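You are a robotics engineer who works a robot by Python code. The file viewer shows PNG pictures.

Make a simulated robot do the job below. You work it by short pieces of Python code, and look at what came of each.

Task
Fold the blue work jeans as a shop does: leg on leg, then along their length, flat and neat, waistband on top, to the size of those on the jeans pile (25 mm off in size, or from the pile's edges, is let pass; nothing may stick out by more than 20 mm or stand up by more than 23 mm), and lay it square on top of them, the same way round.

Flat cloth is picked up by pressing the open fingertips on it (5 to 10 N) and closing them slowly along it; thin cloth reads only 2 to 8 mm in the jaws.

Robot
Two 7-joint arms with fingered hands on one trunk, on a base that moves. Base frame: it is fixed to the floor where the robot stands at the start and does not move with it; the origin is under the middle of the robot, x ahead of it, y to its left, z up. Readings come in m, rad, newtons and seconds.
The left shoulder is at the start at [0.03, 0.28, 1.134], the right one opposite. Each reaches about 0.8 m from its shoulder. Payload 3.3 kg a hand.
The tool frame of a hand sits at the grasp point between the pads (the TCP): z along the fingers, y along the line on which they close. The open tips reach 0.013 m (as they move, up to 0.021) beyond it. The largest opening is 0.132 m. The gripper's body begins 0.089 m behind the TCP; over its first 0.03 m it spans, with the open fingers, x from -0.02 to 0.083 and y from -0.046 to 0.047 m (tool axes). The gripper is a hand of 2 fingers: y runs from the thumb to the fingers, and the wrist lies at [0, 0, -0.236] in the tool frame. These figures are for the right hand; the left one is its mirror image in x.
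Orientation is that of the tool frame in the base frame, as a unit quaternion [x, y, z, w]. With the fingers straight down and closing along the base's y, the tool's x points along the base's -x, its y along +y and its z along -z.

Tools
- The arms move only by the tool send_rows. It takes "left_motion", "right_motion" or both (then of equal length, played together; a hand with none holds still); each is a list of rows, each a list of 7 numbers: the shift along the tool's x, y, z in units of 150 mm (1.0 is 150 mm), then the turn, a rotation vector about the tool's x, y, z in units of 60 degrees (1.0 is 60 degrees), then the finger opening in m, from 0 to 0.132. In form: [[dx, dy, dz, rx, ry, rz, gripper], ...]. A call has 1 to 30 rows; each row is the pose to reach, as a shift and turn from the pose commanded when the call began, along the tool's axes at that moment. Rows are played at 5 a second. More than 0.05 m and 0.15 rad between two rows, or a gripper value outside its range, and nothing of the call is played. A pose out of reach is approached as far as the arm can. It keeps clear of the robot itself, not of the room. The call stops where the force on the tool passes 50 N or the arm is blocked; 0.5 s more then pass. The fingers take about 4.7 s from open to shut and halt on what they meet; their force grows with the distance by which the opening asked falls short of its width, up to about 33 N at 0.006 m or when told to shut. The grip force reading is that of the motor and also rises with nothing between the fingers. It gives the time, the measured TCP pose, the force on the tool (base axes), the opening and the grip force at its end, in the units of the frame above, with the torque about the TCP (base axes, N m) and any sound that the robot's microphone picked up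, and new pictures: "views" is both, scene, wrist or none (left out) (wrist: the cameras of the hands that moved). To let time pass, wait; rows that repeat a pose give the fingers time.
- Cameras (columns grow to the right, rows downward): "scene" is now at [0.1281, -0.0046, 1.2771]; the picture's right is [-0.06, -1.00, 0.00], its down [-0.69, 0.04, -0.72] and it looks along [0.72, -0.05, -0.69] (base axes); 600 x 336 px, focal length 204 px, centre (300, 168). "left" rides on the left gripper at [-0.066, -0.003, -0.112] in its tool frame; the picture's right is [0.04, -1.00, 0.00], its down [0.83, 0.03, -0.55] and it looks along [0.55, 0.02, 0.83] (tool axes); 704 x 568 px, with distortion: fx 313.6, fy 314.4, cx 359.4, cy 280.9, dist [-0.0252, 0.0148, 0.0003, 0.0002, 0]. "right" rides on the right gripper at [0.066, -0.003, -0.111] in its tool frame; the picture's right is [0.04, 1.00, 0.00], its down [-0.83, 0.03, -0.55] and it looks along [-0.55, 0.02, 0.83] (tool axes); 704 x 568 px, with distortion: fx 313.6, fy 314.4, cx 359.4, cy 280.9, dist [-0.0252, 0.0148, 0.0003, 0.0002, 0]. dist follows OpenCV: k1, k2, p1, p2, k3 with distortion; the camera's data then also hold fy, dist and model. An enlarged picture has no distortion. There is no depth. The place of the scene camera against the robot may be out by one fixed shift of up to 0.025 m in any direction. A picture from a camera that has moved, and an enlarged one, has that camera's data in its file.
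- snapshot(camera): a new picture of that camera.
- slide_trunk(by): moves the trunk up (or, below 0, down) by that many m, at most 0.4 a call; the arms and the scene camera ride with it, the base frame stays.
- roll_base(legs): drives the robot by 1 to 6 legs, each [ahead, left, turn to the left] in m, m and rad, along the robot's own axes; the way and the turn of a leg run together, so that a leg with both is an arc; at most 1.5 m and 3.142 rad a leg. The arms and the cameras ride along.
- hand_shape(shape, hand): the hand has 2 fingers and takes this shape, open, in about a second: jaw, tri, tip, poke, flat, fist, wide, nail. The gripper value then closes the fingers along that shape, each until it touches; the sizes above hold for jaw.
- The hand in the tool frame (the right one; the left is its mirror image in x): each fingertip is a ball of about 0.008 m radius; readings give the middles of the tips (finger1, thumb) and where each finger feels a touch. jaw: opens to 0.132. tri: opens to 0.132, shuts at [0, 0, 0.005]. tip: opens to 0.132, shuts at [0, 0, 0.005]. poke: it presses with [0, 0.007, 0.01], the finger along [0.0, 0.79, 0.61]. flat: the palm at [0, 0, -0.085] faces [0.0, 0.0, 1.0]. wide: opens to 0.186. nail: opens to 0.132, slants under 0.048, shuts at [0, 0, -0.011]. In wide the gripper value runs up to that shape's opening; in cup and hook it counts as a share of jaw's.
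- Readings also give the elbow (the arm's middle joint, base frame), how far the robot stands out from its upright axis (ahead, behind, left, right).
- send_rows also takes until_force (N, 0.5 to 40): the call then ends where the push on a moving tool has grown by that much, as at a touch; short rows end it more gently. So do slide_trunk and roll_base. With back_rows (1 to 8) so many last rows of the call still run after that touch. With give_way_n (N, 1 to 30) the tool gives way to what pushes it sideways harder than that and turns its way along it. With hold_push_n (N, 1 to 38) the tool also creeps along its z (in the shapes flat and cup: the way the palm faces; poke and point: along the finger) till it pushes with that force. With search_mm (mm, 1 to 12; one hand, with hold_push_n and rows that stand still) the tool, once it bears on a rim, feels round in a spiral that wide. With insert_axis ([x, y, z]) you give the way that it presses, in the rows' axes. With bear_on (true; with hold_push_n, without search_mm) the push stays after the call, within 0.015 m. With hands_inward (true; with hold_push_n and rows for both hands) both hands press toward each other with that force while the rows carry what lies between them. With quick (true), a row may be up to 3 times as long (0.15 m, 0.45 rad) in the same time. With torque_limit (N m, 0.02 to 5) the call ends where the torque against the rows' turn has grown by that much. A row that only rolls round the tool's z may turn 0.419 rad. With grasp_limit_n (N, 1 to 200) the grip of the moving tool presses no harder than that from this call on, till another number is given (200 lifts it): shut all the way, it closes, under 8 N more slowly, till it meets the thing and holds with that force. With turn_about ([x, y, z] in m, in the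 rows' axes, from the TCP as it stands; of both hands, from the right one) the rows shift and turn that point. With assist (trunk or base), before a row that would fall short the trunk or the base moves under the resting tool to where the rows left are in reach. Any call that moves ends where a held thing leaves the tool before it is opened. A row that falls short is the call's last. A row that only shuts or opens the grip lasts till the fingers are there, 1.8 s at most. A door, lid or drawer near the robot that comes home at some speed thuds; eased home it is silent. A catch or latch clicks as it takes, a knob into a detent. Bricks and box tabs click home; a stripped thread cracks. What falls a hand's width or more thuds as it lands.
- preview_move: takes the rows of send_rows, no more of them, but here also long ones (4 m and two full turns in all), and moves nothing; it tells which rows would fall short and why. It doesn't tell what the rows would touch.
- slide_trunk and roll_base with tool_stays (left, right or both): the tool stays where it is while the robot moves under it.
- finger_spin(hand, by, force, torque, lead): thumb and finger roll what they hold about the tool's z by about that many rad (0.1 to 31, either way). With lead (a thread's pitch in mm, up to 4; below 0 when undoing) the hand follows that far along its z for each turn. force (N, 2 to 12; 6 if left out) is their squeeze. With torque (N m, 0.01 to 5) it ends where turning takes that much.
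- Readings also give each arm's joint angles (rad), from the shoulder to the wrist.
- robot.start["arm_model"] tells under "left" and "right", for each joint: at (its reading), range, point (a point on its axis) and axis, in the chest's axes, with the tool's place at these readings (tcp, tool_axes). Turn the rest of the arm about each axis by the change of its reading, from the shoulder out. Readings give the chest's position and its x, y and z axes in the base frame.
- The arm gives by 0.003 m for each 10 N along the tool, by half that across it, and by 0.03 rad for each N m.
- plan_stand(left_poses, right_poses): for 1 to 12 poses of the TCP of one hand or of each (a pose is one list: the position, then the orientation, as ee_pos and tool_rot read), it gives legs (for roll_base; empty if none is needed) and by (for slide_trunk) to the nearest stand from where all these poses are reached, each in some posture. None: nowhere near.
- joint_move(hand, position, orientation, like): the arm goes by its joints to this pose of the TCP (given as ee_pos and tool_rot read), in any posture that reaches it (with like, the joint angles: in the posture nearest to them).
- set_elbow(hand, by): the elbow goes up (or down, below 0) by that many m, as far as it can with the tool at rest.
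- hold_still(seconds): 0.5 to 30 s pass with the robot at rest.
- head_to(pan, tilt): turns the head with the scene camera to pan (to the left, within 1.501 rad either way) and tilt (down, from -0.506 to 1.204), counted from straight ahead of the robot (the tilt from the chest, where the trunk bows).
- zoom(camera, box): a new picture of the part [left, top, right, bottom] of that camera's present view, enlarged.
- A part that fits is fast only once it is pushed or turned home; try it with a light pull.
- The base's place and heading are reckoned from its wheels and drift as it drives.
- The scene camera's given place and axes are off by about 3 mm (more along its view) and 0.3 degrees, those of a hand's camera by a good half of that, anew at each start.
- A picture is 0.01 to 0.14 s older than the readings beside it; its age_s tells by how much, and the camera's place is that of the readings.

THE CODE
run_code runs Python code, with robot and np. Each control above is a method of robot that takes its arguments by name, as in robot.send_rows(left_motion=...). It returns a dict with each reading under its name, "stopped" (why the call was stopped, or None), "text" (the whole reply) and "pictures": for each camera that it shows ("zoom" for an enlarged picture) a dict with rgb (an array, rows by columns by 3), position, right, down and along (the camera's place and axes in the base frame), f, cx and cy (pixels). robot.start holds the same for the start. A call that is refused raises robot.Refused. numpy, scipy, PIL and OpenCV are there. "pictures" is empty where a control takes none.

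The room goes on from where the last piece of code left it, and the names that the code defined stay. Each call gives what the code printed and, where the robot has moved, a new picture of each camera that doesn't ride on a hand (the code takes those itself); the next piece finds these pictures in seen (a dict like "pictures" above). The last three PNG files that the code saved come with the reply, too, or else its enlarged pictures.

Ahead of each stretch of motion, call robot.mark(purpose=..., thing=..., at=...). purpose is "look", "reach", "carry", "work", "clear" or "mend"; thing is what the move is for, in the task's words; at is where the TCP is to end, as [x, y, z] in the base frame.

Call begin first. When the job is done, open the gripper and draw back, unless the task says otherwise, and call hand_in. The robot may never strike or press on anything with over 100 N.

Request:
begin()

```text
The code runs in /workdir/runs/start0.
t: 0.0
left_ee_pos: [0.3128, 0.3087, 1.1284]
left_tool_rot: [0.0, 1.0, 0.002, 0.0]
left_force: [0.0, 0.0, 0.0]
left_wrist_torque: [0.0, 0.0, 0.0]
left_finger_gap: 0.1318
left_finger_force: 0.0
left_shape: jaw
left_fingertips: [[0.0003, 0.0737, 0.0043], [-0.0001, -0.0756, 0.0054]]
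left_joint angles: [2.95, 0.49, -2.365, 1.812, -1.461, 1.049, -2.251]
left_elbow: [0.112, 0.4, 1.388]
right_ee_pos: [0.2839, -0.0003, 1.0787]
right_tool_rot: [0.0, 1.0, -0.001, -0.001]
right_force: [0.0, 0.0, 0.0]
right_wrist_torque: [0.0, 0.0, 0.0]
right_finger_gap: 0.1318
right_finger_force: 0.1
right_shape: jaw
right_fingertips: [[-0.0005, 0.0746, 0.0048], [-0.0003, -0.0737, 0.0056]]
right_joint angles: [2.615, -0.145, -1.759, 1.539, -1.206, 0.993, 1.78]
right_elbow: [0.188, -0.211, 1.37]
trunk travel left (down, up): [-0.416, 0.345]
robot x, y, heading: [-0.0014, -0.0039, -0.0]
stands out: [0.4, 0.28, 0.48, 0.34]
chest position: [0.0127, 0.0016, 1.1343]
chest axes: [[0.9988, -0.0001, -0.0482], [0.0, 1.0, -0.0014], [0.0482, 0.0014, 0.9988]]
head pan, tilt: [-0.063, 0.763]
at 0 s; pictures: scene
```

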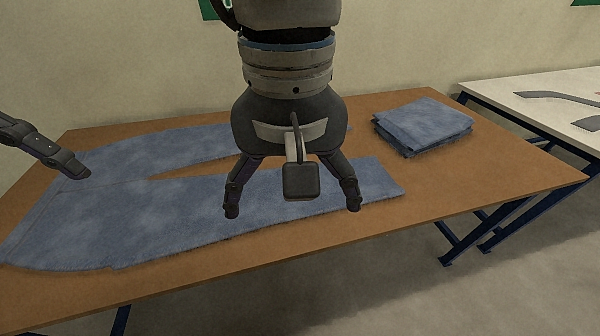

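```python
from PIL import Image
import json
print({k:(v if k not in('pictures','arm_model','text') else '...') for k,v in robot.start.items()})
print(robot.start['arm_model'])
def save(p,name,s=1):
    im=Image.fromarray(np.asarray(p['rgb']).astype(np.uint8))
    if s!=1: im=im.resize((int(im.width*s),int(im.height*s)),Image.LANCZOS)
    im.save(name)
S0=robot.snapshot(camera='scene')['pictures']['scene']
L0=robot.snapshot(camera='left')['pictures']['left']
R0=robot.snapshot(camera='right')['pictures']['right']
for p in (S0,L0,R0): print({k:v for k,v in p.items() if k!='rgb'})
save(S0,'s.png',2);save(L0,'l.png');save(R0,'r.png')
```

```text
{'stopped': None, 'text': '...', 't': 0.0, 'left_ee_pos': [0.3128, 0.3087, 1.1284], 'left_tool_rot': [0.0, 1.0, 0.002, 0.0], 'left_force': [0.0, 0.0, 0.0], 'left_wrist_torque': [0.0, 0.0, 0.0], 'left_finger_gap': 0.1318, 'left_finger_force': 0.0, 'left_shape': 'jaw', 'left_fingertips': [[0.0003, 0.0737, 0.0043], [-0.0001, -0.0756, 0.0054]], 'left_joint angles': [2.95, 0.49, -2.365, 1.812, -1.461, 1.049, -2.251], 'left_elbow': [0.112, 0.4, 1.388], 'right_ee_pos': [0.2839, -0.0003, 1.0787], 'right_tool_rot': [0.0, 1.0, -0.001, -0.001], 'right_force': [0.0, 0.0, 0.0], 'right_wrist_torque': [0.0, 0.0, 0.0], 'right_finger_gap': 0.1318, 'right_finger_force': 0.1, 'right_shape': 'jaw', 'right_fingertips': [[-0.0005, 0.0746, 0.0048], [-0.0003, -0.0737, 0.0056]], 'right_joint angles': [2.615, -0.145, -1.759, 1.539, -1.206, 0.993, 1.78], 'right_elbow': [0.188, -0.211, 1.37], 'trunk travel left (down, up)': [-0.416, 0.345], 'robot x, y, heading': [-0.0014, -0.0039, -0.0], 'stands out': [0.4, 0.28, 0.48, 0.34], 'chest position': [0.0127, 0.0016, 1.1343], 'chest axes': [[0.9988, -0.0001, -0.0482], [0.0, 1.0, -0.0014], [0.0482, 0.0014, 0.9988]], 'head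 pan, tilt': [-0.063, 0.763], 'pictures': '...', 'arm_model': '...'}
{'left': {'at': [2.94943, 0.49009, -2.36475, 1.81113, -1.46119, 1.04877, -2.2513], 'range': [[-1.15192, 2.96706], [-0.40143, 2.56563], [-2.56563, 2.56563], [0.03491, 2.51327], [-1.46608, 1.46608], [-2.00713, 2.00713], [-3.00197, 3.00197]], 'point': [[0.0168, 0.2126, 0.0011], [0.0168, 0.2786, 0.0012], [0.0313, 0.3197, 0.077], [0.0867, 0.3978, 0.2591], [0.2352, 0.2654, 0.2797], [0.2847, 0.3042, 0.2471], [0.2875, 0.3046, 0.1922]], 'axis': [[0.0001, -1.0, -0.0014], [-0.9821, -0.0003, 0.1883], [-0.1661, -0.4695, -0.8672], [0.6253, 0.6299, -0.4607], [-0.3427, -0.3088, -0.8872], [-0.6285, 0.7773, -0.0277], [-0.051, -0.0056, 0.9987]], 'slides': [False, False, False, False, False, False, False], 'tcp': [0.2967, 0.3056, 0.0111], 'tool_axes': [[-0.9987, 0.0002, -0.051], [-0.0001, 1.0, 0.0056], [0.051, 0.0056, -0.9987]]}, 'right': {'at': [2.61468, -0.14539, -1.76016, 1.53903, -1.2062, 0.99274, 1.78024], 'range': [[-1.15192, 2.96706], [-0.40143, 2.56563], [-2.56563, 2.56563], [0.03491, 2.51327], [-1.46608, 1.46608], [-2.00713, 2.00713], [-3.00197, 3.00197]], 'point': [[0.0168, -0.2157, 0.0005], [0.0168, -0.2818, 0.0004], [0.06, -0.2692, 0.0753], [0.1636, -0.2124, 0.2438], [0.1987, -0.0159, 0.2309], [0.2586, -0.0036, 0.1952], [0.2613, -0.0035, 0.1402]], 'axis': [[0.0001, -1.0, -0.0014], [0.8658, 0.0008, -0.5004], [0.4951, 0.1437, 0.8568], [-0.864, 0.1855, 0.4681], [0.492, 0.1129, 0.8633], [-0.2078, 0.9781, -0.0095], [0.0499, 0.0009, -0.9988]], 'slides': [False, False, False, False, False, False, False], 'tcp': [0.2704, -0.0033, -0.0409], 'tool_axes': [[-0.9988, -0.0001, -0.0499], [-0.0002, 1.0, 0.0009], [0.0499, 0.0009, -0.9988]]}}
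{'position': array([ 0.1281, -0.0046,  1.2771]), 'right': array([-0.063 , -0.998 ,  0.0016]), 'down': array([-0.6911,  0.0425, -0.7215]), 'along': array([ 0.72  , -0.0466, -0.6924]), 'f': 204.5, 'cx': 300.0, 'cy': 168.0, 'age_s': 0.028}
{'position': array([0.3785, 0.3057, 1.2394]), 'right': array([-0.041 , -0.9992, -0.0043]), 'down': array([-0.8339,  0.0319,  0.551 ]), 'along': array([-0.5504,  0.0262, -0.8345]), 'f': 313.6, 'cx': 359.4, 'cy': 280.9, 'fy': 314.4, 'dist': array([-0.0252,  0.0148,  0.0003,  0.0002,  0.    ]), 'model': 'radial', 'age_s': 0.051}
{'position': array([ 0.218 , -0.0019,  1.1895]), 'right': array([-4.090e-02,  9.992e-01, -6.000e-04]), 'down': array([0.8317, 0.0344, 0.554 ]), 'along': array([ 0.5536,  0.0221, -0.8325]), 'f': 313.6, 'cx': 359.4, 'cy': 280.9, 'fy': 314.4, 'dist': array([-0.0252,  0.0148,  0.0003,  0.0002,  0.    ]), 'model': 'radial', 'age_s': 0.038}
at 0 s; pictures: s.png, l.png, r.png
```

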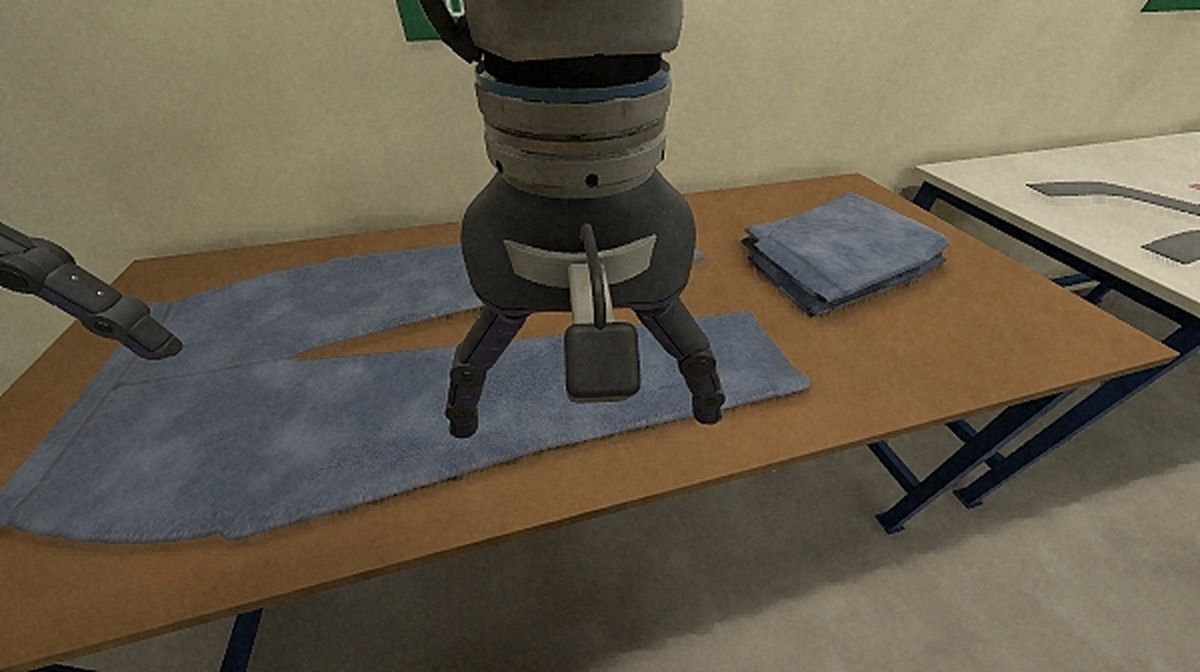

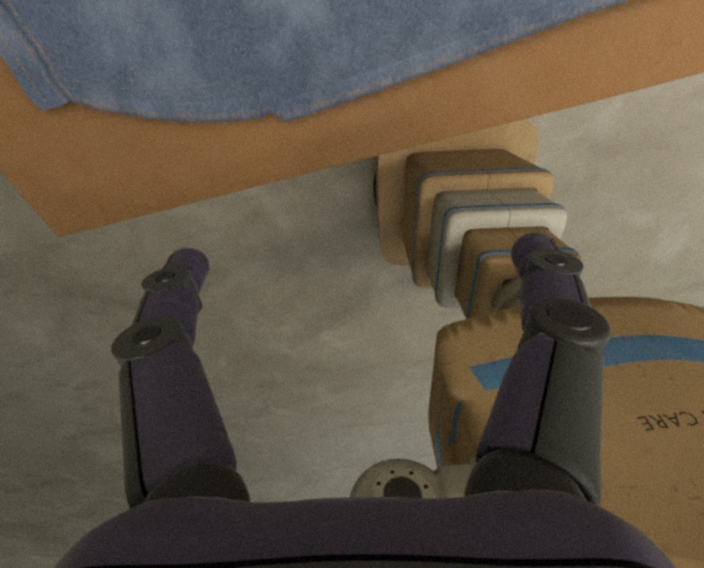

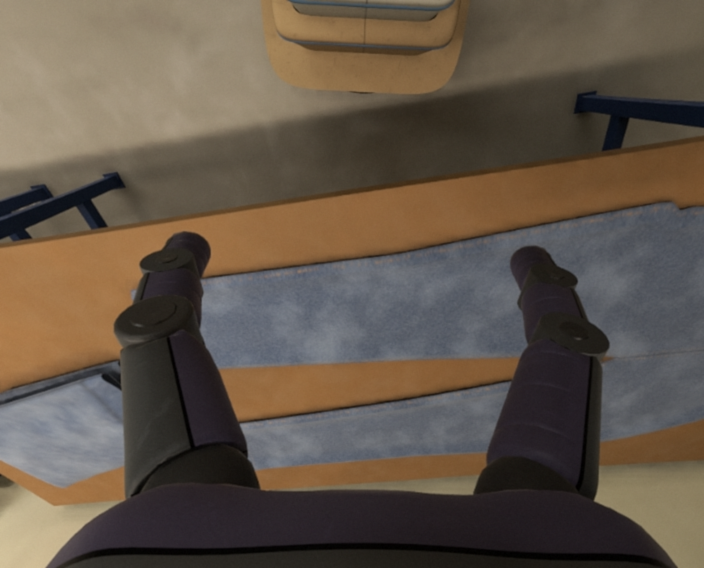

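```python
import cv2
from scipy.spatial.transform import Rotation as Rot
def ray(p,u,v):
    x=(u-p['cx'])/p['f']; y=(v-p['cy'])/p.get('fy',p['f'])
    if 'dist' in p and p['dist'] is not None:
        K=np.array([[p['f'],0,p['cx']],[0,p.get('fy',p['f']),p['cy']],[0,0,1.]])
        x,y=cv2.undistortPoints(np.array([[[u,v]]],float),K,np.array(p['dist'],float))[0,0]
    d=np.array(p['along'])+x*np.array(p['right'])+y*np.array(p['down'])
    return np.array(p['position']),d/np.linalg.norm(d)
def hit(p,u,v,z):
    o,d=ray(p,u,v); return o+d*(z-o[2])/d[2]
def tri(*obs):
    A=np.zeros((3,3));b=np.zeros(3);rs=[ray(*o) for o in obs]
    for o,d in rs:
        M=np.eye(3)-np.outer(d,d);A+=M;b+=M@o
    X=np.linalg.solve(A,b)
    return X,[np.linalg.norm(np.cross(X-o,d)) for o,d in rs]
def proj(p,X):
    X=np.asarray(X,float)-p['position']
    z=X@p['along'];x=X@p['right']/z;y=X@p['down']/z
    if 'dist' in p and p['dist'] is not None:
        k1,k2,p1,p2,k3=p['dist'];r2=x*x+y*y;c=1+k1*r2+k2*r2*r2
        x,y=x*c+2*p1*x*y+p2*(r2+2*x*x),y*c+p1*(r2+2*y*y)+2*p2*x*y
    return p['cx']+p['f']*x,p['cy']+p.get('fy',p['f'])*y,z
print(tri((S0,110,268.5),(L0,278,117),(R0,676,207)))
print(tri((L0,278,117),(R0,676,207)))
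Z1=robot.zoom(camera='scene',box=[360,80,490,170])['pictures']['zoom']
Z2=robot.zoom(camera='scene',box=[0,110,200,290])['pictures']['zoom']
Z3=robot.zoom(camera='right',box=[0,340,170,520])['pictures']['zoom']
print(Z1['rgb'].shape,{k:v for k,v in Z1.items() if k!='rgb'})
save(Z1,'z1.png');save(Z2,'z2.png');save(Z3,'z3.png')
```

```text
(array([0.33811645, 0.4133464 , 0.79592861]), [np.float64(0.008022511527787443), np.float64(0.0007078103719844527), np.float64(0.008024838553445586)])
(array([0.34110492, 0.40912135, 0.8065357 ]), [np.float64(0.002005405692210481), np.float64(0.002005405692210466)])
(336, 600, 3) {'position': array([ 0.1281, -0.0046,  1.2771]), 'right': array([-0.063 , -0.998 ,  0.0016]), 'down': array([-0.6911,  0.0425, -0.7215]), 'along': array([ 0.72  , -0.0466, -0.6924]), 'f': 763.5, 'cx': -166.7, 'cy': 328.5, 'age_s': 0.028}
at 0 s; pictures: z1.png, z2.png, z3.png
```

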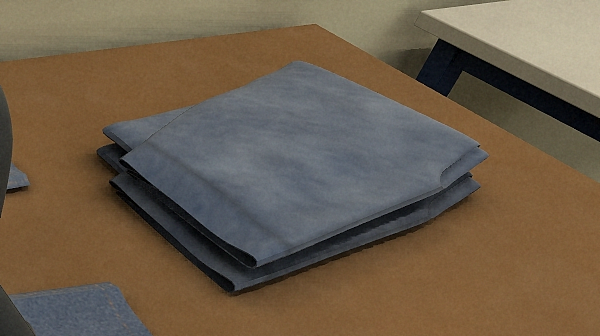

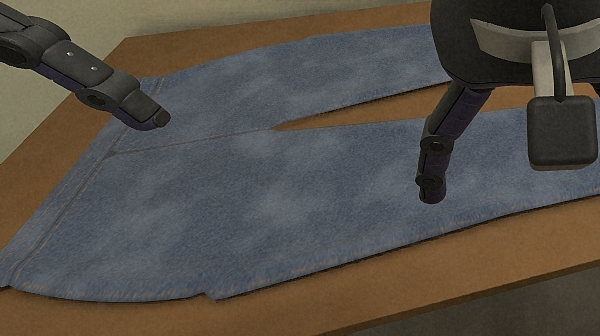

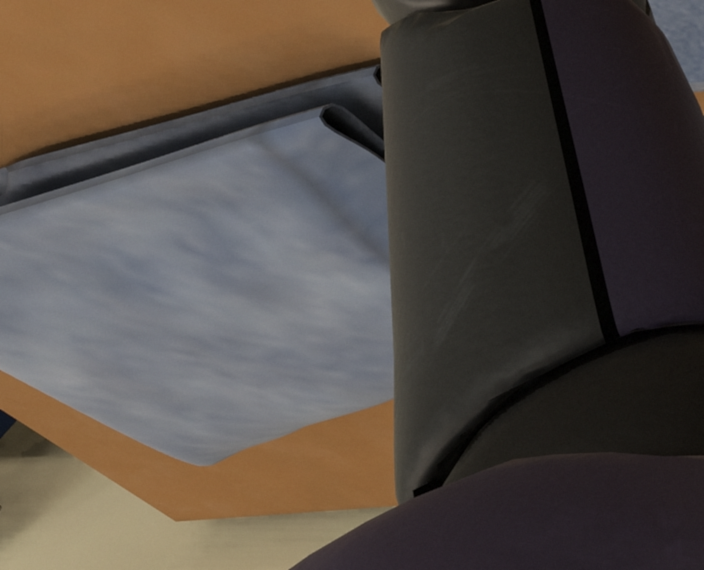

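```python
def ortho(p,z,xr,yr,res=0.002,grid=0.1,frame=None):
    # image up = +x, image left = +y
    xs=np.arange(xr[1],xr[0],-res);ys=np.arange(yr[1],yr[0],-res)
    X,Y=np.meshgrid(xs,ys,indexing='ij')
    P=np.stack([X,Y,np.full_like(X,z)],-1)
    if frame is not None:
        o,th=frame;c,s=np.cos(th),np.sin(th)
        P=np.stack([o[0]+c*X-s*Y,o[1]+s*X+c*Y,np.full_like(X,z)],-1)
    u,v,zz=proj(p,P)
    u=np.where(zz>0.01,u,-1);
    im=cv2.remap(np.asarray(p['rgb']).astype(np.uint8),(u-0.5).astype(np.float32),(v-0.5).astype(np.float32),cv2.INTER_CUBIC)
    im=np.ascontiguousarray(im)
    if grid:
        ov=im.copy()
        for x in np.arange(np.ceil(xr[0]/grid)*grid,xr[1],grid):
            r=int(round((xr[1]-x)/res));cv2.line(ov,(0,r),(im.shape[1],r),(255,255,0),1);cv2.putText(im,'%.2f'%x,(2,r-2),0,0.4,(255,255,255),1);cv2.putText(ov,'%.2f'%x,(2,r-2),0,0.4,(255,255,255),1)
        for y in np.arange(np.ceil(yr[0]/grid)*grid,yr[1],grid):
            c_=int(round((yr[1]-y)/res));cv2.line(ov,(c_,0),(c_,im.shape[0]),(255,255,0),1);cv2.putText(im,'%.2f'%y,(c_+2,12),0,0.4,(255,255,255),1);cv2.putText(ov,'%.2f'%y,(c_+2,12),0,0.4,(255,255,255),1)
        im=cv2.addWeighted(im,0.7,ov,0.3,0)
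    return im
def sv(im,n): Image.fromarray(im).save(n)
sv(ortho(S0,0.80,(0.1,1.3),(-1.1,0.9),0.0016),'o1.png')
sv(ortho(R0,0.80,(0.1,1.3),(-1.1,0.9),0.0016),'o2.png')
sv(ortho(L0,0.80,(0.1,1.3),(-1.1,0.9),0.0016),'o3.png')
print(tri((Z1,318,24),(Z3,177,520)),tri((Z1,298,61),(Z3,205,466)),tri((Z1,256,263),(Z3,325,108)))
```

```text
(array([ 1.25856561, -0.8223292 ,  0.80487872]), [np.float64(0.006688435206644041), np.float64(0.006688435206643908)]) (array([ 1.03250226, -0.65270405,  0.8532442 ]), [np.float64(0.00666446533525495), np.float64(0.006664465335255054)]) (array([ 0.69680984, -0.46127134,  0.80203752]), [np.float64(0.004708032872834374), np.float64(0.004708032872834502)])
at 0 s; pictures: o1.png, o2.png, o3.png
```

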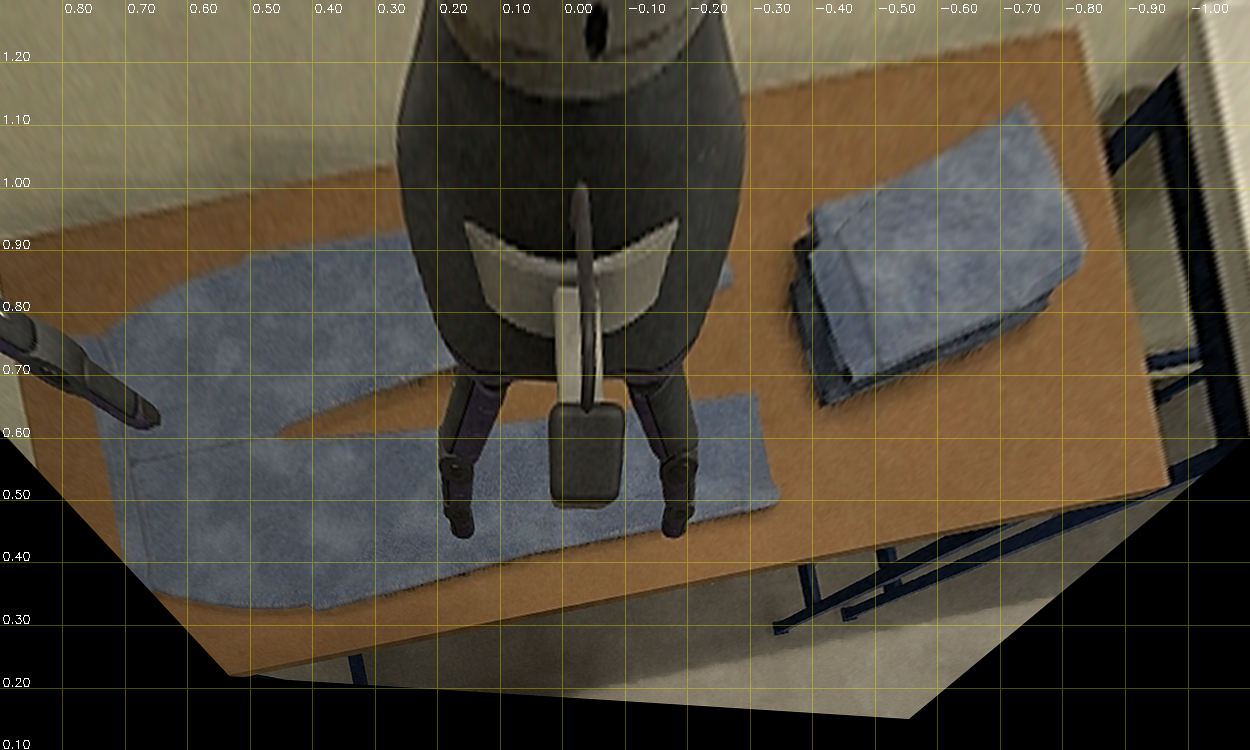

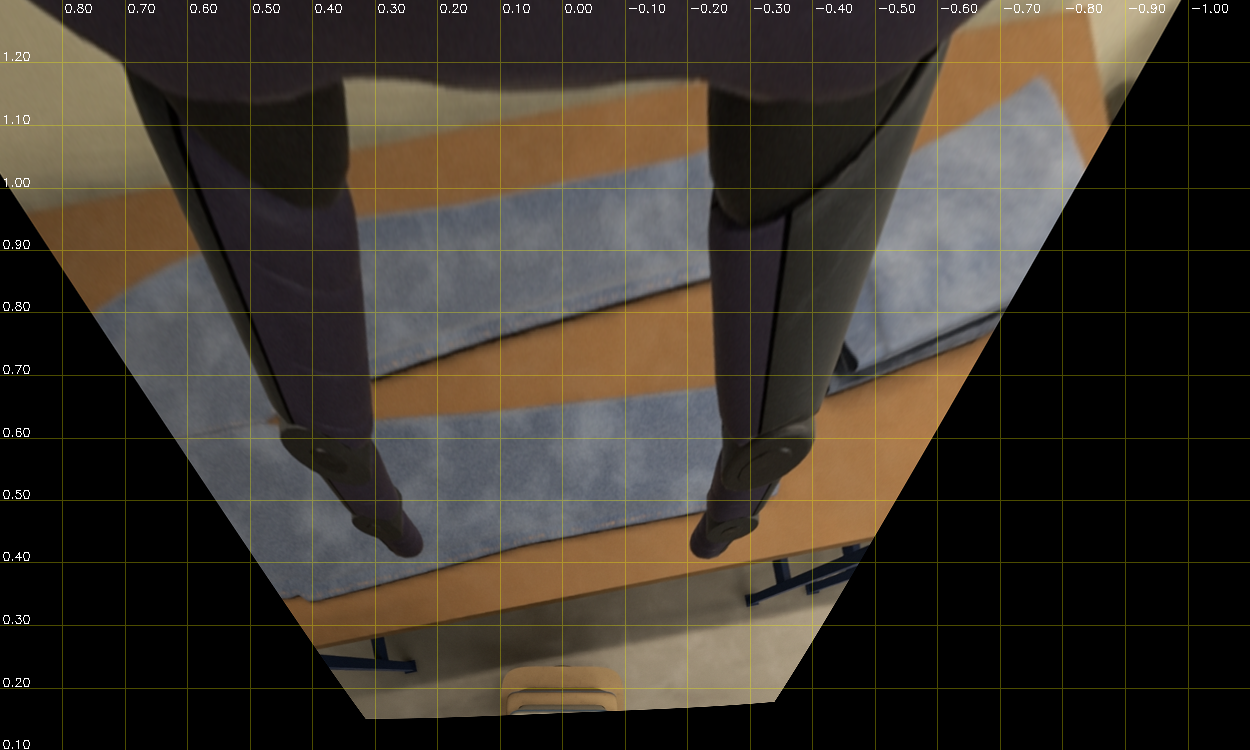

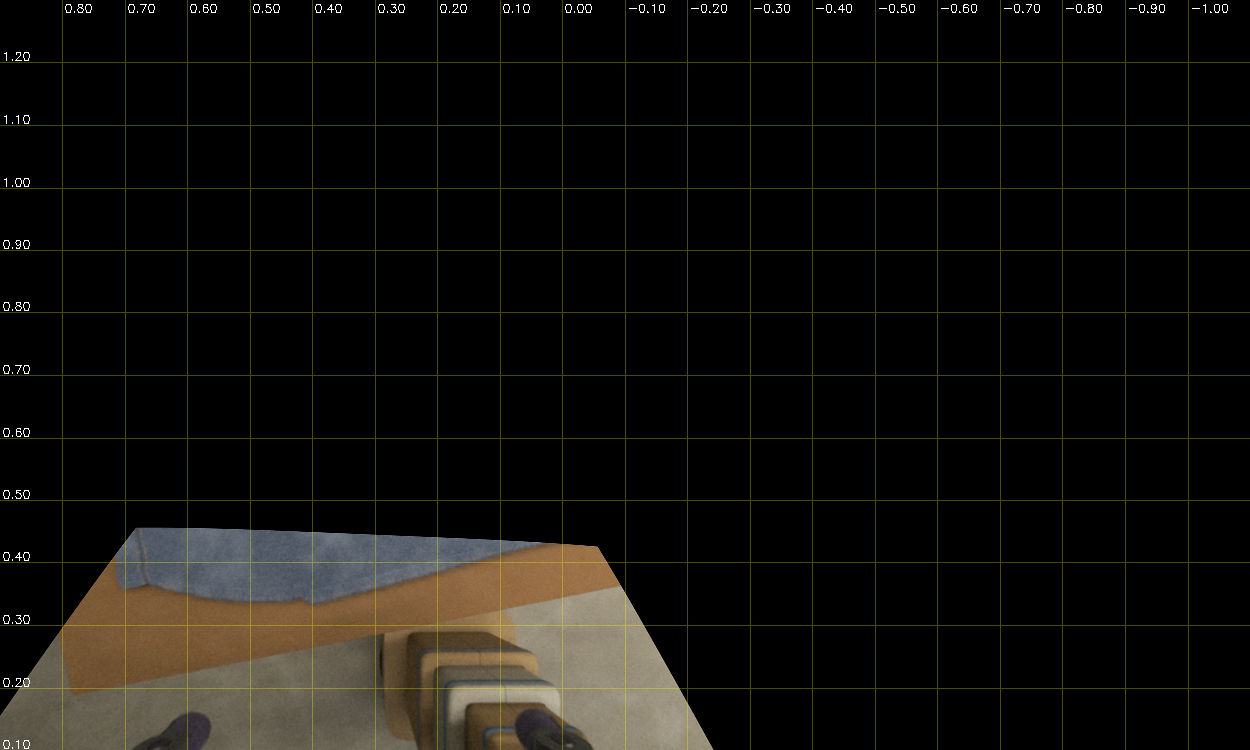

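```python
r0=robot.start
# calibrate scene shift by the right fingertips
Zt=robot.zoom(camera='scene',box=[210,160,380,240])['pictures']['zoom']
Rr=Rot.from_quat(r0['right_tool_rot']).as_matrix()
im=np.ascontiguousarray(Zt['rgb']).copy()
for t in r0['right_fingertips']:
    P=np.array(r0['right_ee_pos'])+Rr@np.array(t);u,v,_=proj(Zt,P);print(P,u,v);cv2.circle(im,(int(u),int(v)),3,(255,0,0),-1)
sv(im,'t.png')
TH=np.radians(10.9)
ex=np.array([np.cos(TH),np.sin(TH),0]);ey=np.array([-np.sin(TH),np.cos(TH),0]);ez=np.array([0,0,1.])
def T(a,b,z): return a*ex+b*ey+z*ez
def iT(P): return np.array([P@ex,P@ey,P[2]])
def ori(yaw=0,tilt=0,roll=0):
    # in table frame; tilt>0: fingers point ahead; yaw about vertical (of the lean direction); roll about tool z
    R0_=Rot.from_quat([0,1,0,0])
    return Rot.from_euler('z',TH+np.radians(yaw))*Rot.from_euler('y',-np.radians(tilt))*R0_*Rot.from_euler('z',np.radians(roll))
def pose(P,R): return list(map(float,P))+list(map(float,R.as_quat()))
for tilt in (0,20,35,50):
  for a in (0.75,0.85,0.95):
    try:
        r=robot.plan_stand(left_poses=[pose(T(a,0.55,0.815),ori(0,tilt,0))],right_poses=[pose(T(a,-0.35,0.815),ori(0,tilt,180))])
        print(tilt,a,r['text'])
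    except Exception as e: print(tilt,a,e)
```

```text
[0.28439025 0.07429025 1.07374982] 60.558605872337466 176.69836805588466
[ 0.28418895 -0.07401105  1.07324682] 483.7718687577652 157.0226349953254
0 0.75 legs: [[0.225, 0.225, 0.0], [0.0, 0.0, 0.262]]
by: -0.1
0 0.85 legs: None
by: None
0 0.95 legs: None
by: None
20 0.75 legs: [[0.225, 0.075, 0.0]]
by: -0.1
20 0.85 legs: [[0.225, 0.225, 0.0], [0.0, 0.0, 0.262]]
by: -0.1
20 0.95 legs: None
by: None
35 0.75 legs: [[0.225, 0.0, 0.0]]
by: -0.1
35 0.85 legs: [[0.225, 0.225, 0.0], [0.0, 0.0, 0.262]]
by: -0.1
35 0.95 legs: None
by: None
50 0.75 legs: [[0.15, 0.075, 0.0]]
by: -0.1
50 0.85 legs: [[0.225, 0.075, 0.0]]
by: -0.1
50 0.95 legs: [[0.225, 0.225, 0.0], [0.0, 0.0, 0.262]]
by: -0.1
at 0 s; pictures: scene, t.png
```

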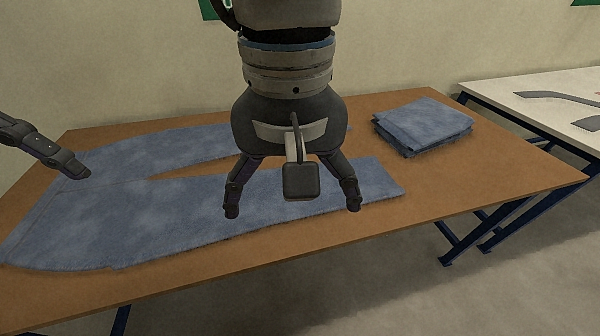

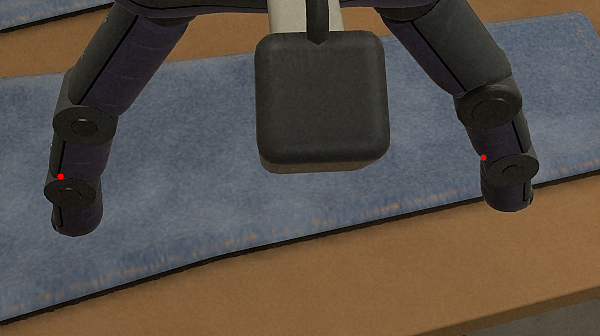

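```python
def zoom(cam,box): return robot.zoom(camera=cam,box=box)['pictures']['zoom']
Za=zoom('scene',[60,235,160,291]);Zb=zoom('left',[220,70,340,167]);Zc=zoom('right',[584,160,704,257])
Zd=zoom('scene',[100,150,200,206]);Ze=zoom('right',[570,310,690,407]);Zf=zoom('left',[0,50,240,244])
Zg=zoom('scene',[370,90,480,160])
def mont(ps,name,cols=2):
    ims=[np.asarray(p['rgb']).astype(np.uint8) if isinstance(p,dict) else p for p in ps]
    h=max(i.shape[0] for i in ims);w=max(i.shape[1] for i in ims);rows=(len(ims)+cols-1)//cols
    M=np.zeros((h*rows,w*cols,3),np.uint8)
    for k,i in enumerate(ims): M[(k//cols)*h:(k//cols)*h+i.shape[0],(k%cols)*w:(k%cols)*w+i.shape[1]]=i
    sv(M,name);return h,w
print(mont([Za,Zb,Zc,Zf],'m1.png'));print(mont([Zd,Ze],'m2.png'));save(Zg,'m3.png',2)
```

```text
(570, 704)
(570, 704)
at 0 s; pictures: m1.png, m2.png, m3.png
```

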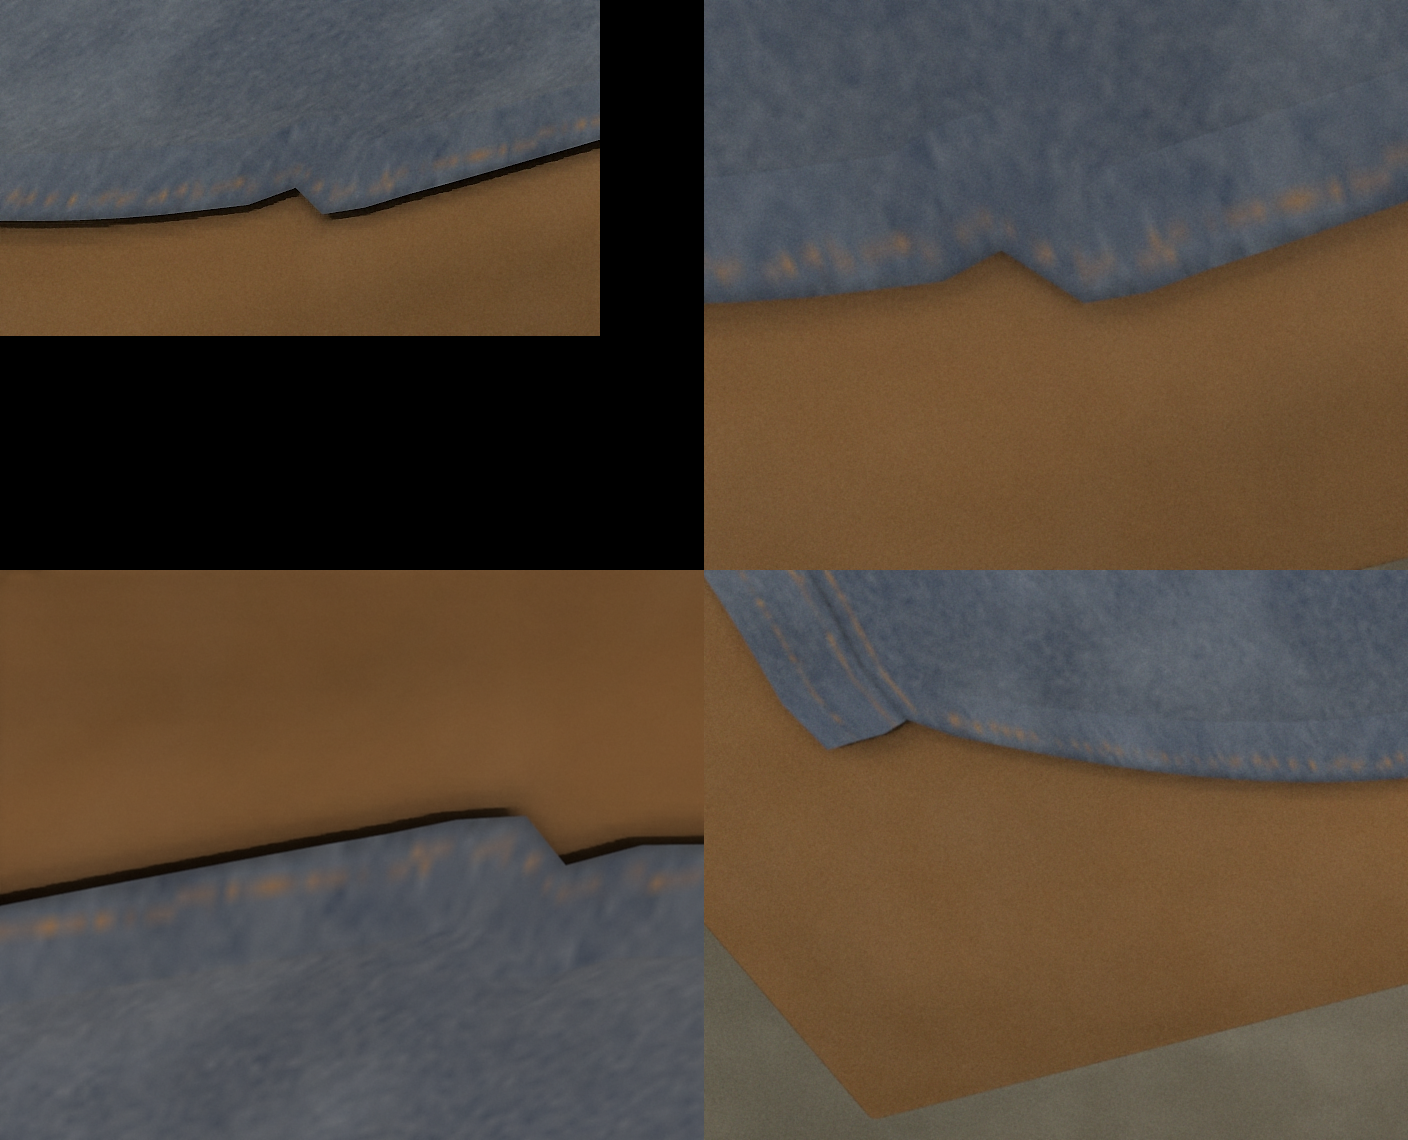

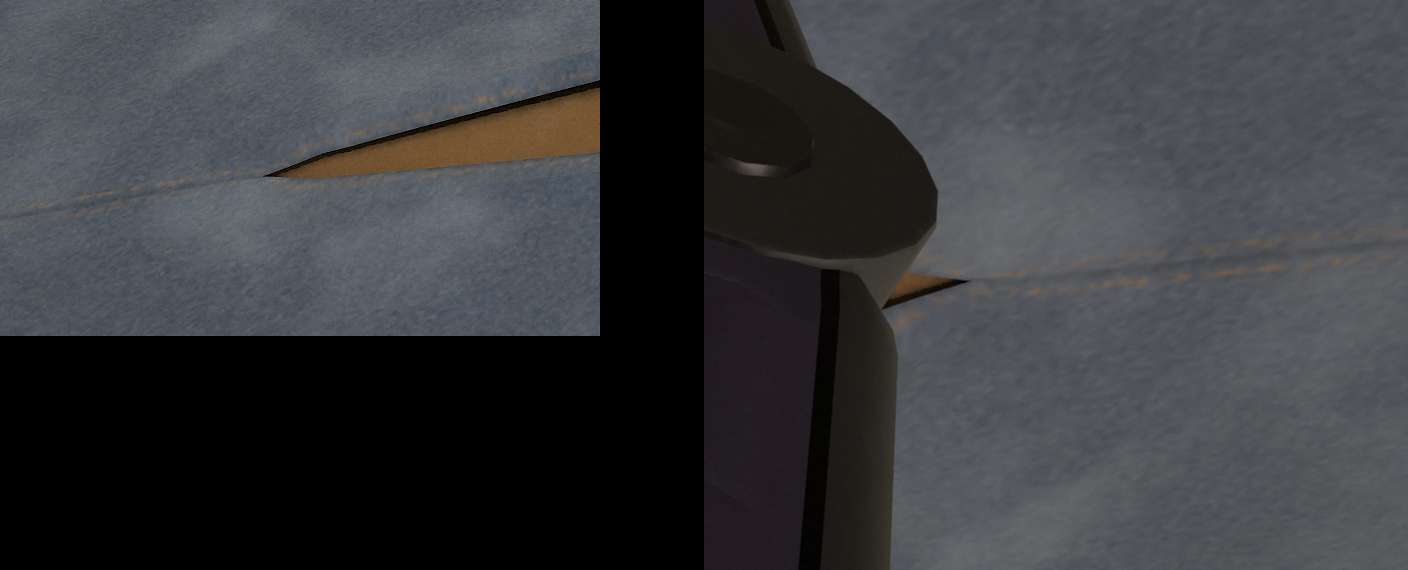

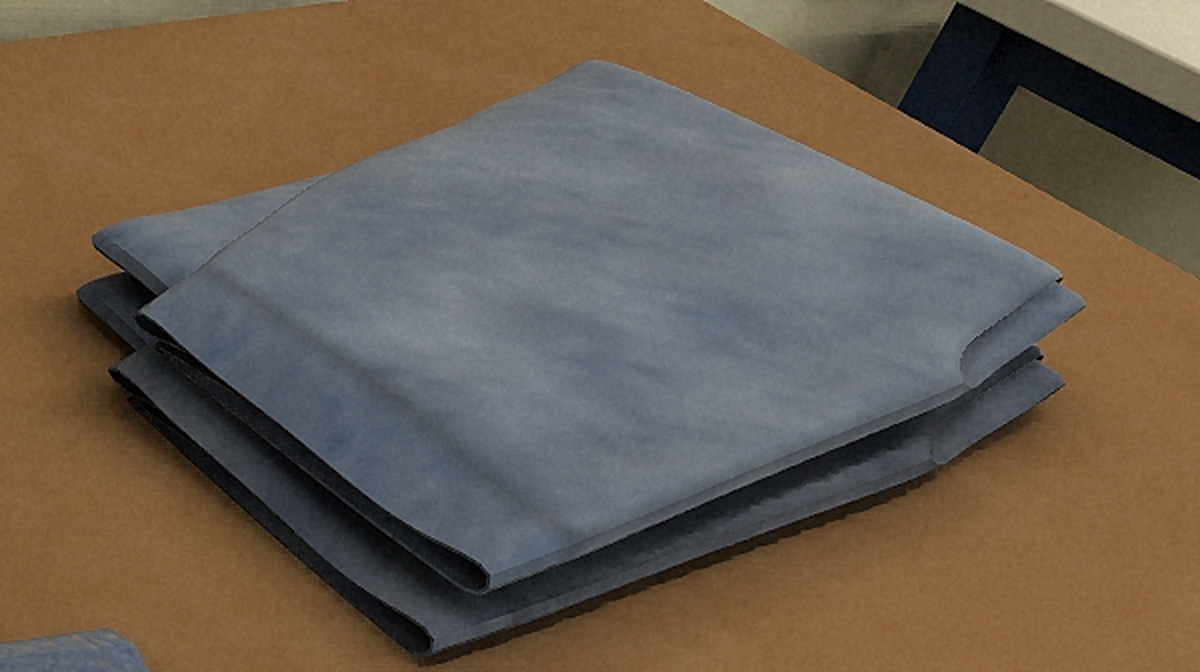

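```python
from scipy.optimize import least_squares
obsS=[(Za,297,188),(Za,326,214),(Zd,262,177),(Z1,318,24)]
obsH=[[(Zb,297,251),(Zc,566,294)],[(Zb,379,303),(Zc,526,246)],[(Ze,268,281)],[(Z3,177,520)]]
tips=[np.array(r0['right_ee_pos'])+Rr@np.array(t) for t in r0['right_fingertips']]
tipuv=[(77,212),(507,188)]
def sh(p,d,w=None):
    q=dict(p);q['position']=np.array(p['position'])+d
    if w is not None:
        R=Rot.from_rotvec(w)
        for k in('right','down','along'):q[k]=R.apply(p[k])
    return q
def res(x):
    d=x[:3];w=x[3:6];zc=x[6];out=[]
    for i,(s,hs) in enumerate(zip(obsS,obsH)):
        X=np.array([x[7+2*i],x[8+2*i],zc-(0.003 if i==3 else 0)])
        o,dd=ray(sh(s[0],d,w),s[1],s[2]);out+=list(np.cross(X-o,dd)/0.001/(2 if i==3 else 1))
        for h in hs:
            o,dd=ray(*h);out+=list(np.cross(X-o,dd)/0.002/(2 if i==3 else 1))
    for P,uv in zip(tips,tipuv):
        o,dd=ray(sh(Zt,d,w),*uv);out+=list(np.cross(P-o,dd)/0.0012)
    out+=list(w/0.005)+list(d/0.02)
    return out
s=least_squares(res,[0,0,0,0,0,0,0.8,0.34,0.41,0.34,0.4,0.62,0.46,1.26,-0.82])
print(s.x.round(4),np.round(s.fun,1))
DS=s.x[:3];WS=s.x[3:6]
print(tri((Zb,297,251),(Zc,566,294)),tri((Zb,379,303),(Zc,526,246)))
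# arm model
AM=r0['arm_model']
def fk(hand,q,full=False):
    m=AM[hand];R=np.eye(3);t=np.zeros(3);pts=[];axs=[]
    for i in range(7):
        a=np.array(m['axis'][i]);a/=np.linalg.norm(a);p=np.array(m['point'][i])
        pts.append(R@p+t);axs.append(R@a)
        Ri=Rot.from_rotvec(a*(q[i]-m['at'][i])).as_matrix()
        t=R@(p-Ri@p)+t;R=R@Ri
    P=R@np.array(m['tcp'])+t;Rt=R@np.array(m['tool_axes']).T
    return (P,Rt,np.array(pts),np.array(axs)) if full else (P,Rt)
C=np.array(r0['chest axes']).T;cp=np.array(r0['chest position'])
for h in('left','right'):
    P,Rt,pts,axs=fk(h,r0[h+'_joint angles'],True);print(cp+C@P,(C@Rt).round(3));print(np.linalg.norm(np.diff(pts,axis=0),axis=1),np.linalg.norm(P-pts[5]),np.linalg.norm(pts[3]-pts[1]),np.linalg.norm(pts[5]-pts[3]))
```

```text
[ 0.0101  0.0064  0.0051  0.0022 -0.0028 -0.0024  0.8046  0.3459  0.4183
  0.3356  0.4023  0.6178  0.4713  1.2791 -0.8323] [-0.  -0.  -0.1  0.4  0.8  0.2 -0.2 -0.4 -0.5 -0.3 -0.  -0.1  0.6  0.9
  0.1  0.  -0.5 -0.5  0.1  0.2  0.3 -0.3 -0.3 -0.7  0.   0.1 -0.1 -0.
 -0.2  0.2  0.2  0.1  0.2 -0.2 -0.4 -0.   0.4 -0.6 -0.5  0.5  0.3  0.3]
(array([0.34579452, 0.41826392, 0.80498729]), [np.float64(0.0015690937738773204), np.float64(0.0015690937738774015)]) (array([0.3353648 , 0.40242318, 0.80556529]), [np.float64(0.0016185667399232762), np.float64(0.0016185667399232914)])
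[0.30937509 0.30722903 1.13063119] [[-1.     0.     0.003]
 [ 0.     1.     0.005]
 [-0.003  0.005 -1.   ]]
[0.06600008 0.08743626 0.20574056 0.20001592 0.07084102 0.05497281] 0.23630903494642297 0.29258684247349065 0.21934962481301032
[ 0.28053871 -0.00151166  1.08072871] [[-1.    -0.001  0.002]
 [-0.001  1.     0.001]
 [-0.002  0.001 -1.   ]]
[0.06610008 0.08737854 0.20579468 0.20002667 0.07080812 0.05506632] 0.23639488150572788 0.2925921479700209 0.2344987049869103
at 0 s; pictures: none, as the robot has not moved
```

```python
def fixS(p,head=None): return sh(p,DS,WS)
Zh=zoom('left',[360,110,600,304]);Zi=zoom('right',[250,0,490,194])
mont([Zh,Zi],'m1.png')
S0c=fixS(S0)
# table edge direction
pe=[hit(Zf,168,547,0.802),hit(fixS(S0),589,179,0.802),hit(fixS(Z1),318,24,0.802),hit(S0c,67,130,0.802)]
print(np.round(pe,3));print(np.degrees(np.arctan2(pe[1][0]-pe[0][0],-(pe[1][1]-pe[0][1]))))
print([iT(p).round(3) for p in pe])
a=ortho(S0c,0.805,(0.3,1.15),(-1.15,0.8),0.0015,frame=((0,0),TH));b=ortho(R0,0.805,(0.3,1.15),(-1.15,0.8),0.0015,frame=((0,0),TH))
mont([a,b],'o1.png',1)
```

```text
[[ 0.19   0.783  0.802]
 [ 0.528 -0.954  0.802]
 [ 1.278 -0.832  0.802]
 [ 0.938  0.937  0.802]]
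10.999014891022432
[array([0.335, 0.733, 0.802]), array([ 0.338, -1.037,  0.802]), array([ 1.097, -1.058,  0.802]), array([1.098, 0.743, 0.802])]
at 0 s; pictures: m1.png, o1.png
```

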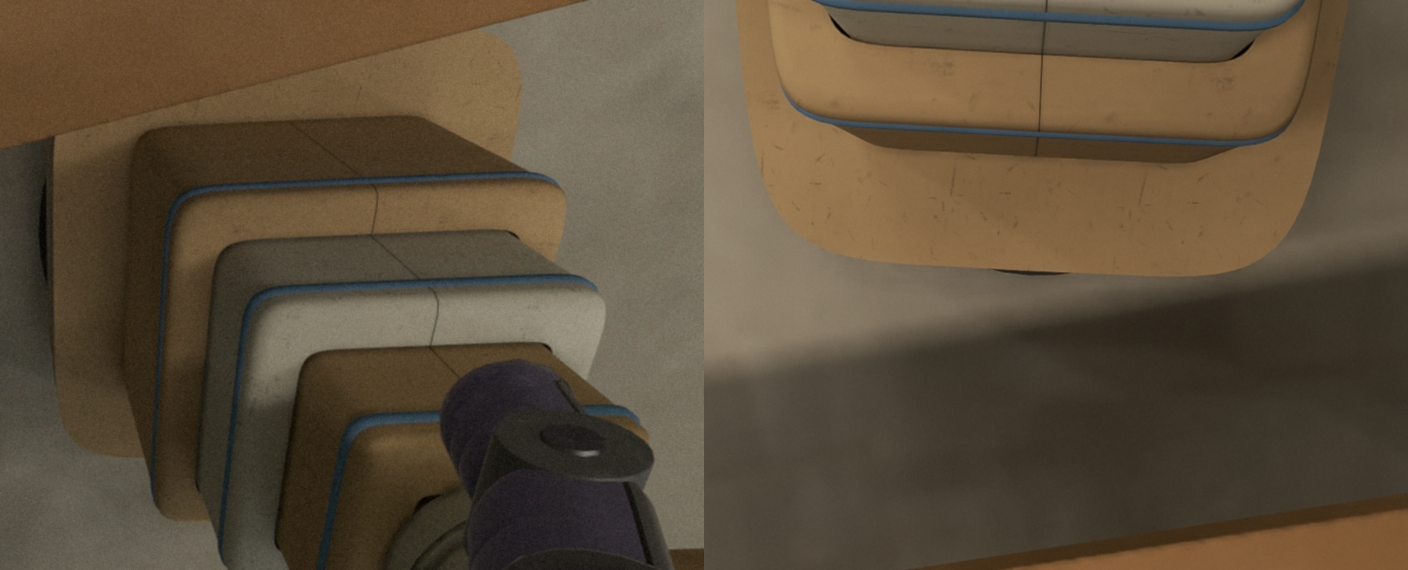

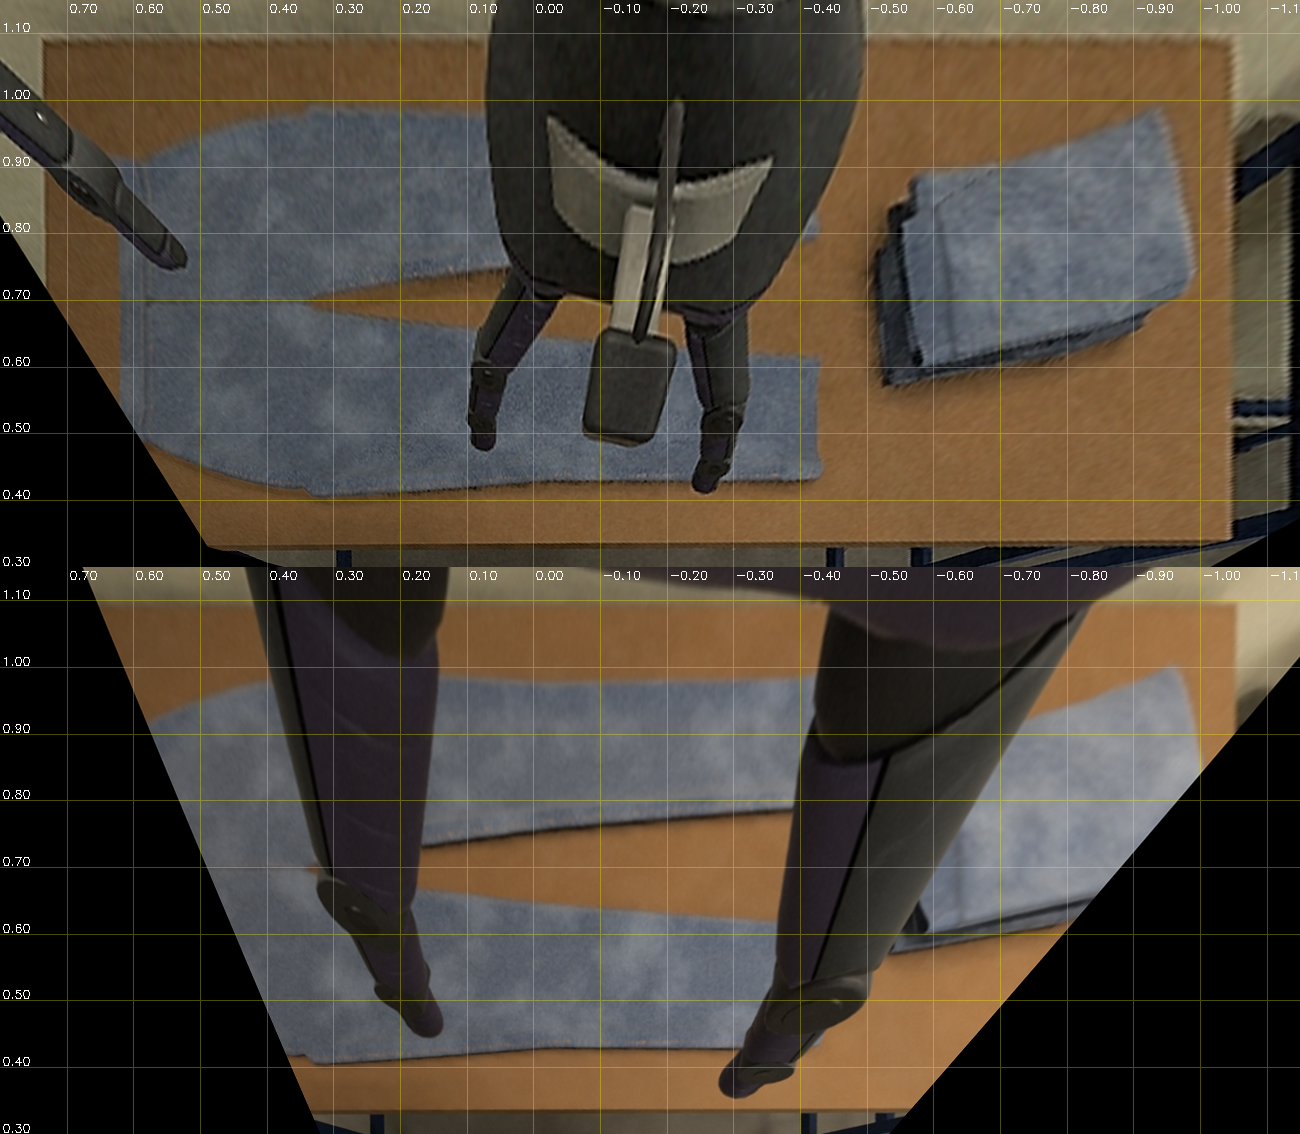

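```python
print(tri((Zh,375,184),(Zi,335,135)),tri((Zh,432,284),(Zi,341,18)),tri((Zh,291,121),(Zi,333,157)))
for y in (0.0,): 
    o,d=ray(L0,527,251); print('stage3',o+d*(y-o[1])/d[1])
LO=np.array([r[0] for r in AM['left']['range']]);HI=np.array([r[1] for r in AM['left']['range']])
OFF=np.array([0.0034,0.0013,-0.0021])
def chest(a,b,yaw,z):
    # robot at table coords (a,b), yaw rel. to table (deg), chest height z
    Rz=Rot.from_euler('z',TH+np.radians(yaw)).as_matrix()
    return T(a,b,0)+Rz@(np.array([0.0141,0.0055,z])+OFF),Rz@C
def ik(hand,P,R,ch,q0=None,n=12,seed=0,margin=0.03):
    cp_,C_=ch;Pl=C_.T@(P-cp_);Rl=C_.T@R.as_matrix();rng=np.random.default_rng(seed);out=[]
    def f(q):
        p,r=fk(hand,q);return np.r_[(p-Pl),0.2*Rot.from_matrix(r@Rl.T).as_rotvec()]
    def J(q):
        p,r,pts,axs=fk(hand,q,True);return np.vstack([np.cross(axs,p-pts).T,0.2*axs.T])
    for k in range(n):
        q=np.clip(q0,LO+margin+1e-4,HI-margin-1e-4) if (k==0 and q0 is not None) else rng.uniform(LO+0.1,HI-0.1)
        s=least_squares(f,q,J,bounds=(LO+margin,HI-margin),max_nfev=60)
        out.append((np.linalg.norm(s.fun),s.x))
    out.sort(key=lambda t:round(t[0],4));return out
import time;t=time.time()
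for z in (1.13,1.03,0.95):
  for tilt in (35,45,55,65):
    ch=chest(0.22,0.05,0,z)
    a=ik('right',T(0.965,-0.40,0.815),ori(0,tilt,180),ch,n=4)[0]
    b=ik('left',T(0.90,0.59,0.815),ori(0,tilt,0),ch,n=4)[0]
    print(z,tilt,round(a[0],3),a[1].round(2),round(b[0],3),b[1].round(2))
print(time.time()-t)
```

```text
(array([0.17279506, 0.0057505 , 0.4681032 ]), [np.float64(0.0021597219949093874), np.float64(0.0021597219949094216)]) (array([0.13607143, 0.00472511, 0.60386763]), [np.float64(0.0012480257224288546), np.float64(0.00124802572242887)]) (array([0.172762  , 0.00712775, 0.21136017]), [np.float64(0.0021408048354757216), np.float64(0.002140804835475688)])
stage3 [0.08556897 0.         0.71037785]
1.13 35 0.041 [ 1.47  0.32 -2.54  0.2  -0.23  0.51 -2.34] 0.016 [ 1.47  0.48 -2.54  0.19 -0.18  0.66 -2.43]
1.13 45 0.023 [ 1.42  0.34 -2.54  0.2  -0.09  0.41 -2.29] 0.0 [ 1.3   0.41  0.92  0.13  0.2  -0.71  0.47]
1.13 55 0.01 [ 1.21  0.23  0.83  0.2  -0.   -0.49  0.71] 0.0 [ 1.39  0.29  1.88  0.49  0.55 -0.56 -0.65]
1.13 65 0.005 [ 1.2   0.21  1.47  0.2  -0.   -0.41  0.1 ] 0.0 [ 1.35  0.22  2.    0.67  0.35 -0.77 -0.68]
1.03 35 0.032 [ 1.67  0.32 -2.54  0.21 -0.39  0.64 -2.43] 0.009 [ 1.69  0.48 -2.54  0.2  -0.42  0.79 -2.59]
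1.03 45 0.008 [ 1.43  0.27  0.38  0.2   0.   -0.83  1.11] 0.0 [ 1.64  0.57 -1.68  0.19 -0.8   0.33  2.94]
1.03 55 0.0 [ 1.56  0.26  1.78  0.18  0.62 -0.25 -0.42] 0.0 [ 1.67  0.91 -1.93  0.91 -0.37  0.11 -2.95]
1.03 65 0.0 [ 1.5   0.69 -1.8   0.78 -0.17 -0.05 -2.96] 0.0 [ 1.6   0.99 -2.01  1.05 -0.05 -0.   -2.91]
0.95 35 0.035 [ 1.82  0.31 -2.54  0.23 -0.52  0.71 -2.51] 0.015 [ 1.87  0.47 -2.54  0.24 -0.6   0.83 -2.71]
0.95 45 0.01 [ 1.78  0.33 -2.54  0.21 -0.39  0.67 -2.44] 0.0 [ 1.9   0.63 -2.14  0.46 -0.72  0.49 -2.96]
0.95 55 0.0 [ 1.81  0.54 -2.06  0.57 -0.5   0.23 -2.79] 0.0 [ 2.02  0.35  2.39  0.83  0.8  -0.03 -1.39]
0.95 65 0.002 [ 1.74 -0.    1.87  0.82  0.63 -0.53 -0.71] 0.0 [ 1.31  1.01 -0.98  1.06 -0.62 -0.16  2.88]
2.310702085494995
at 0 s; pictures: none, as the robot has not moved
```

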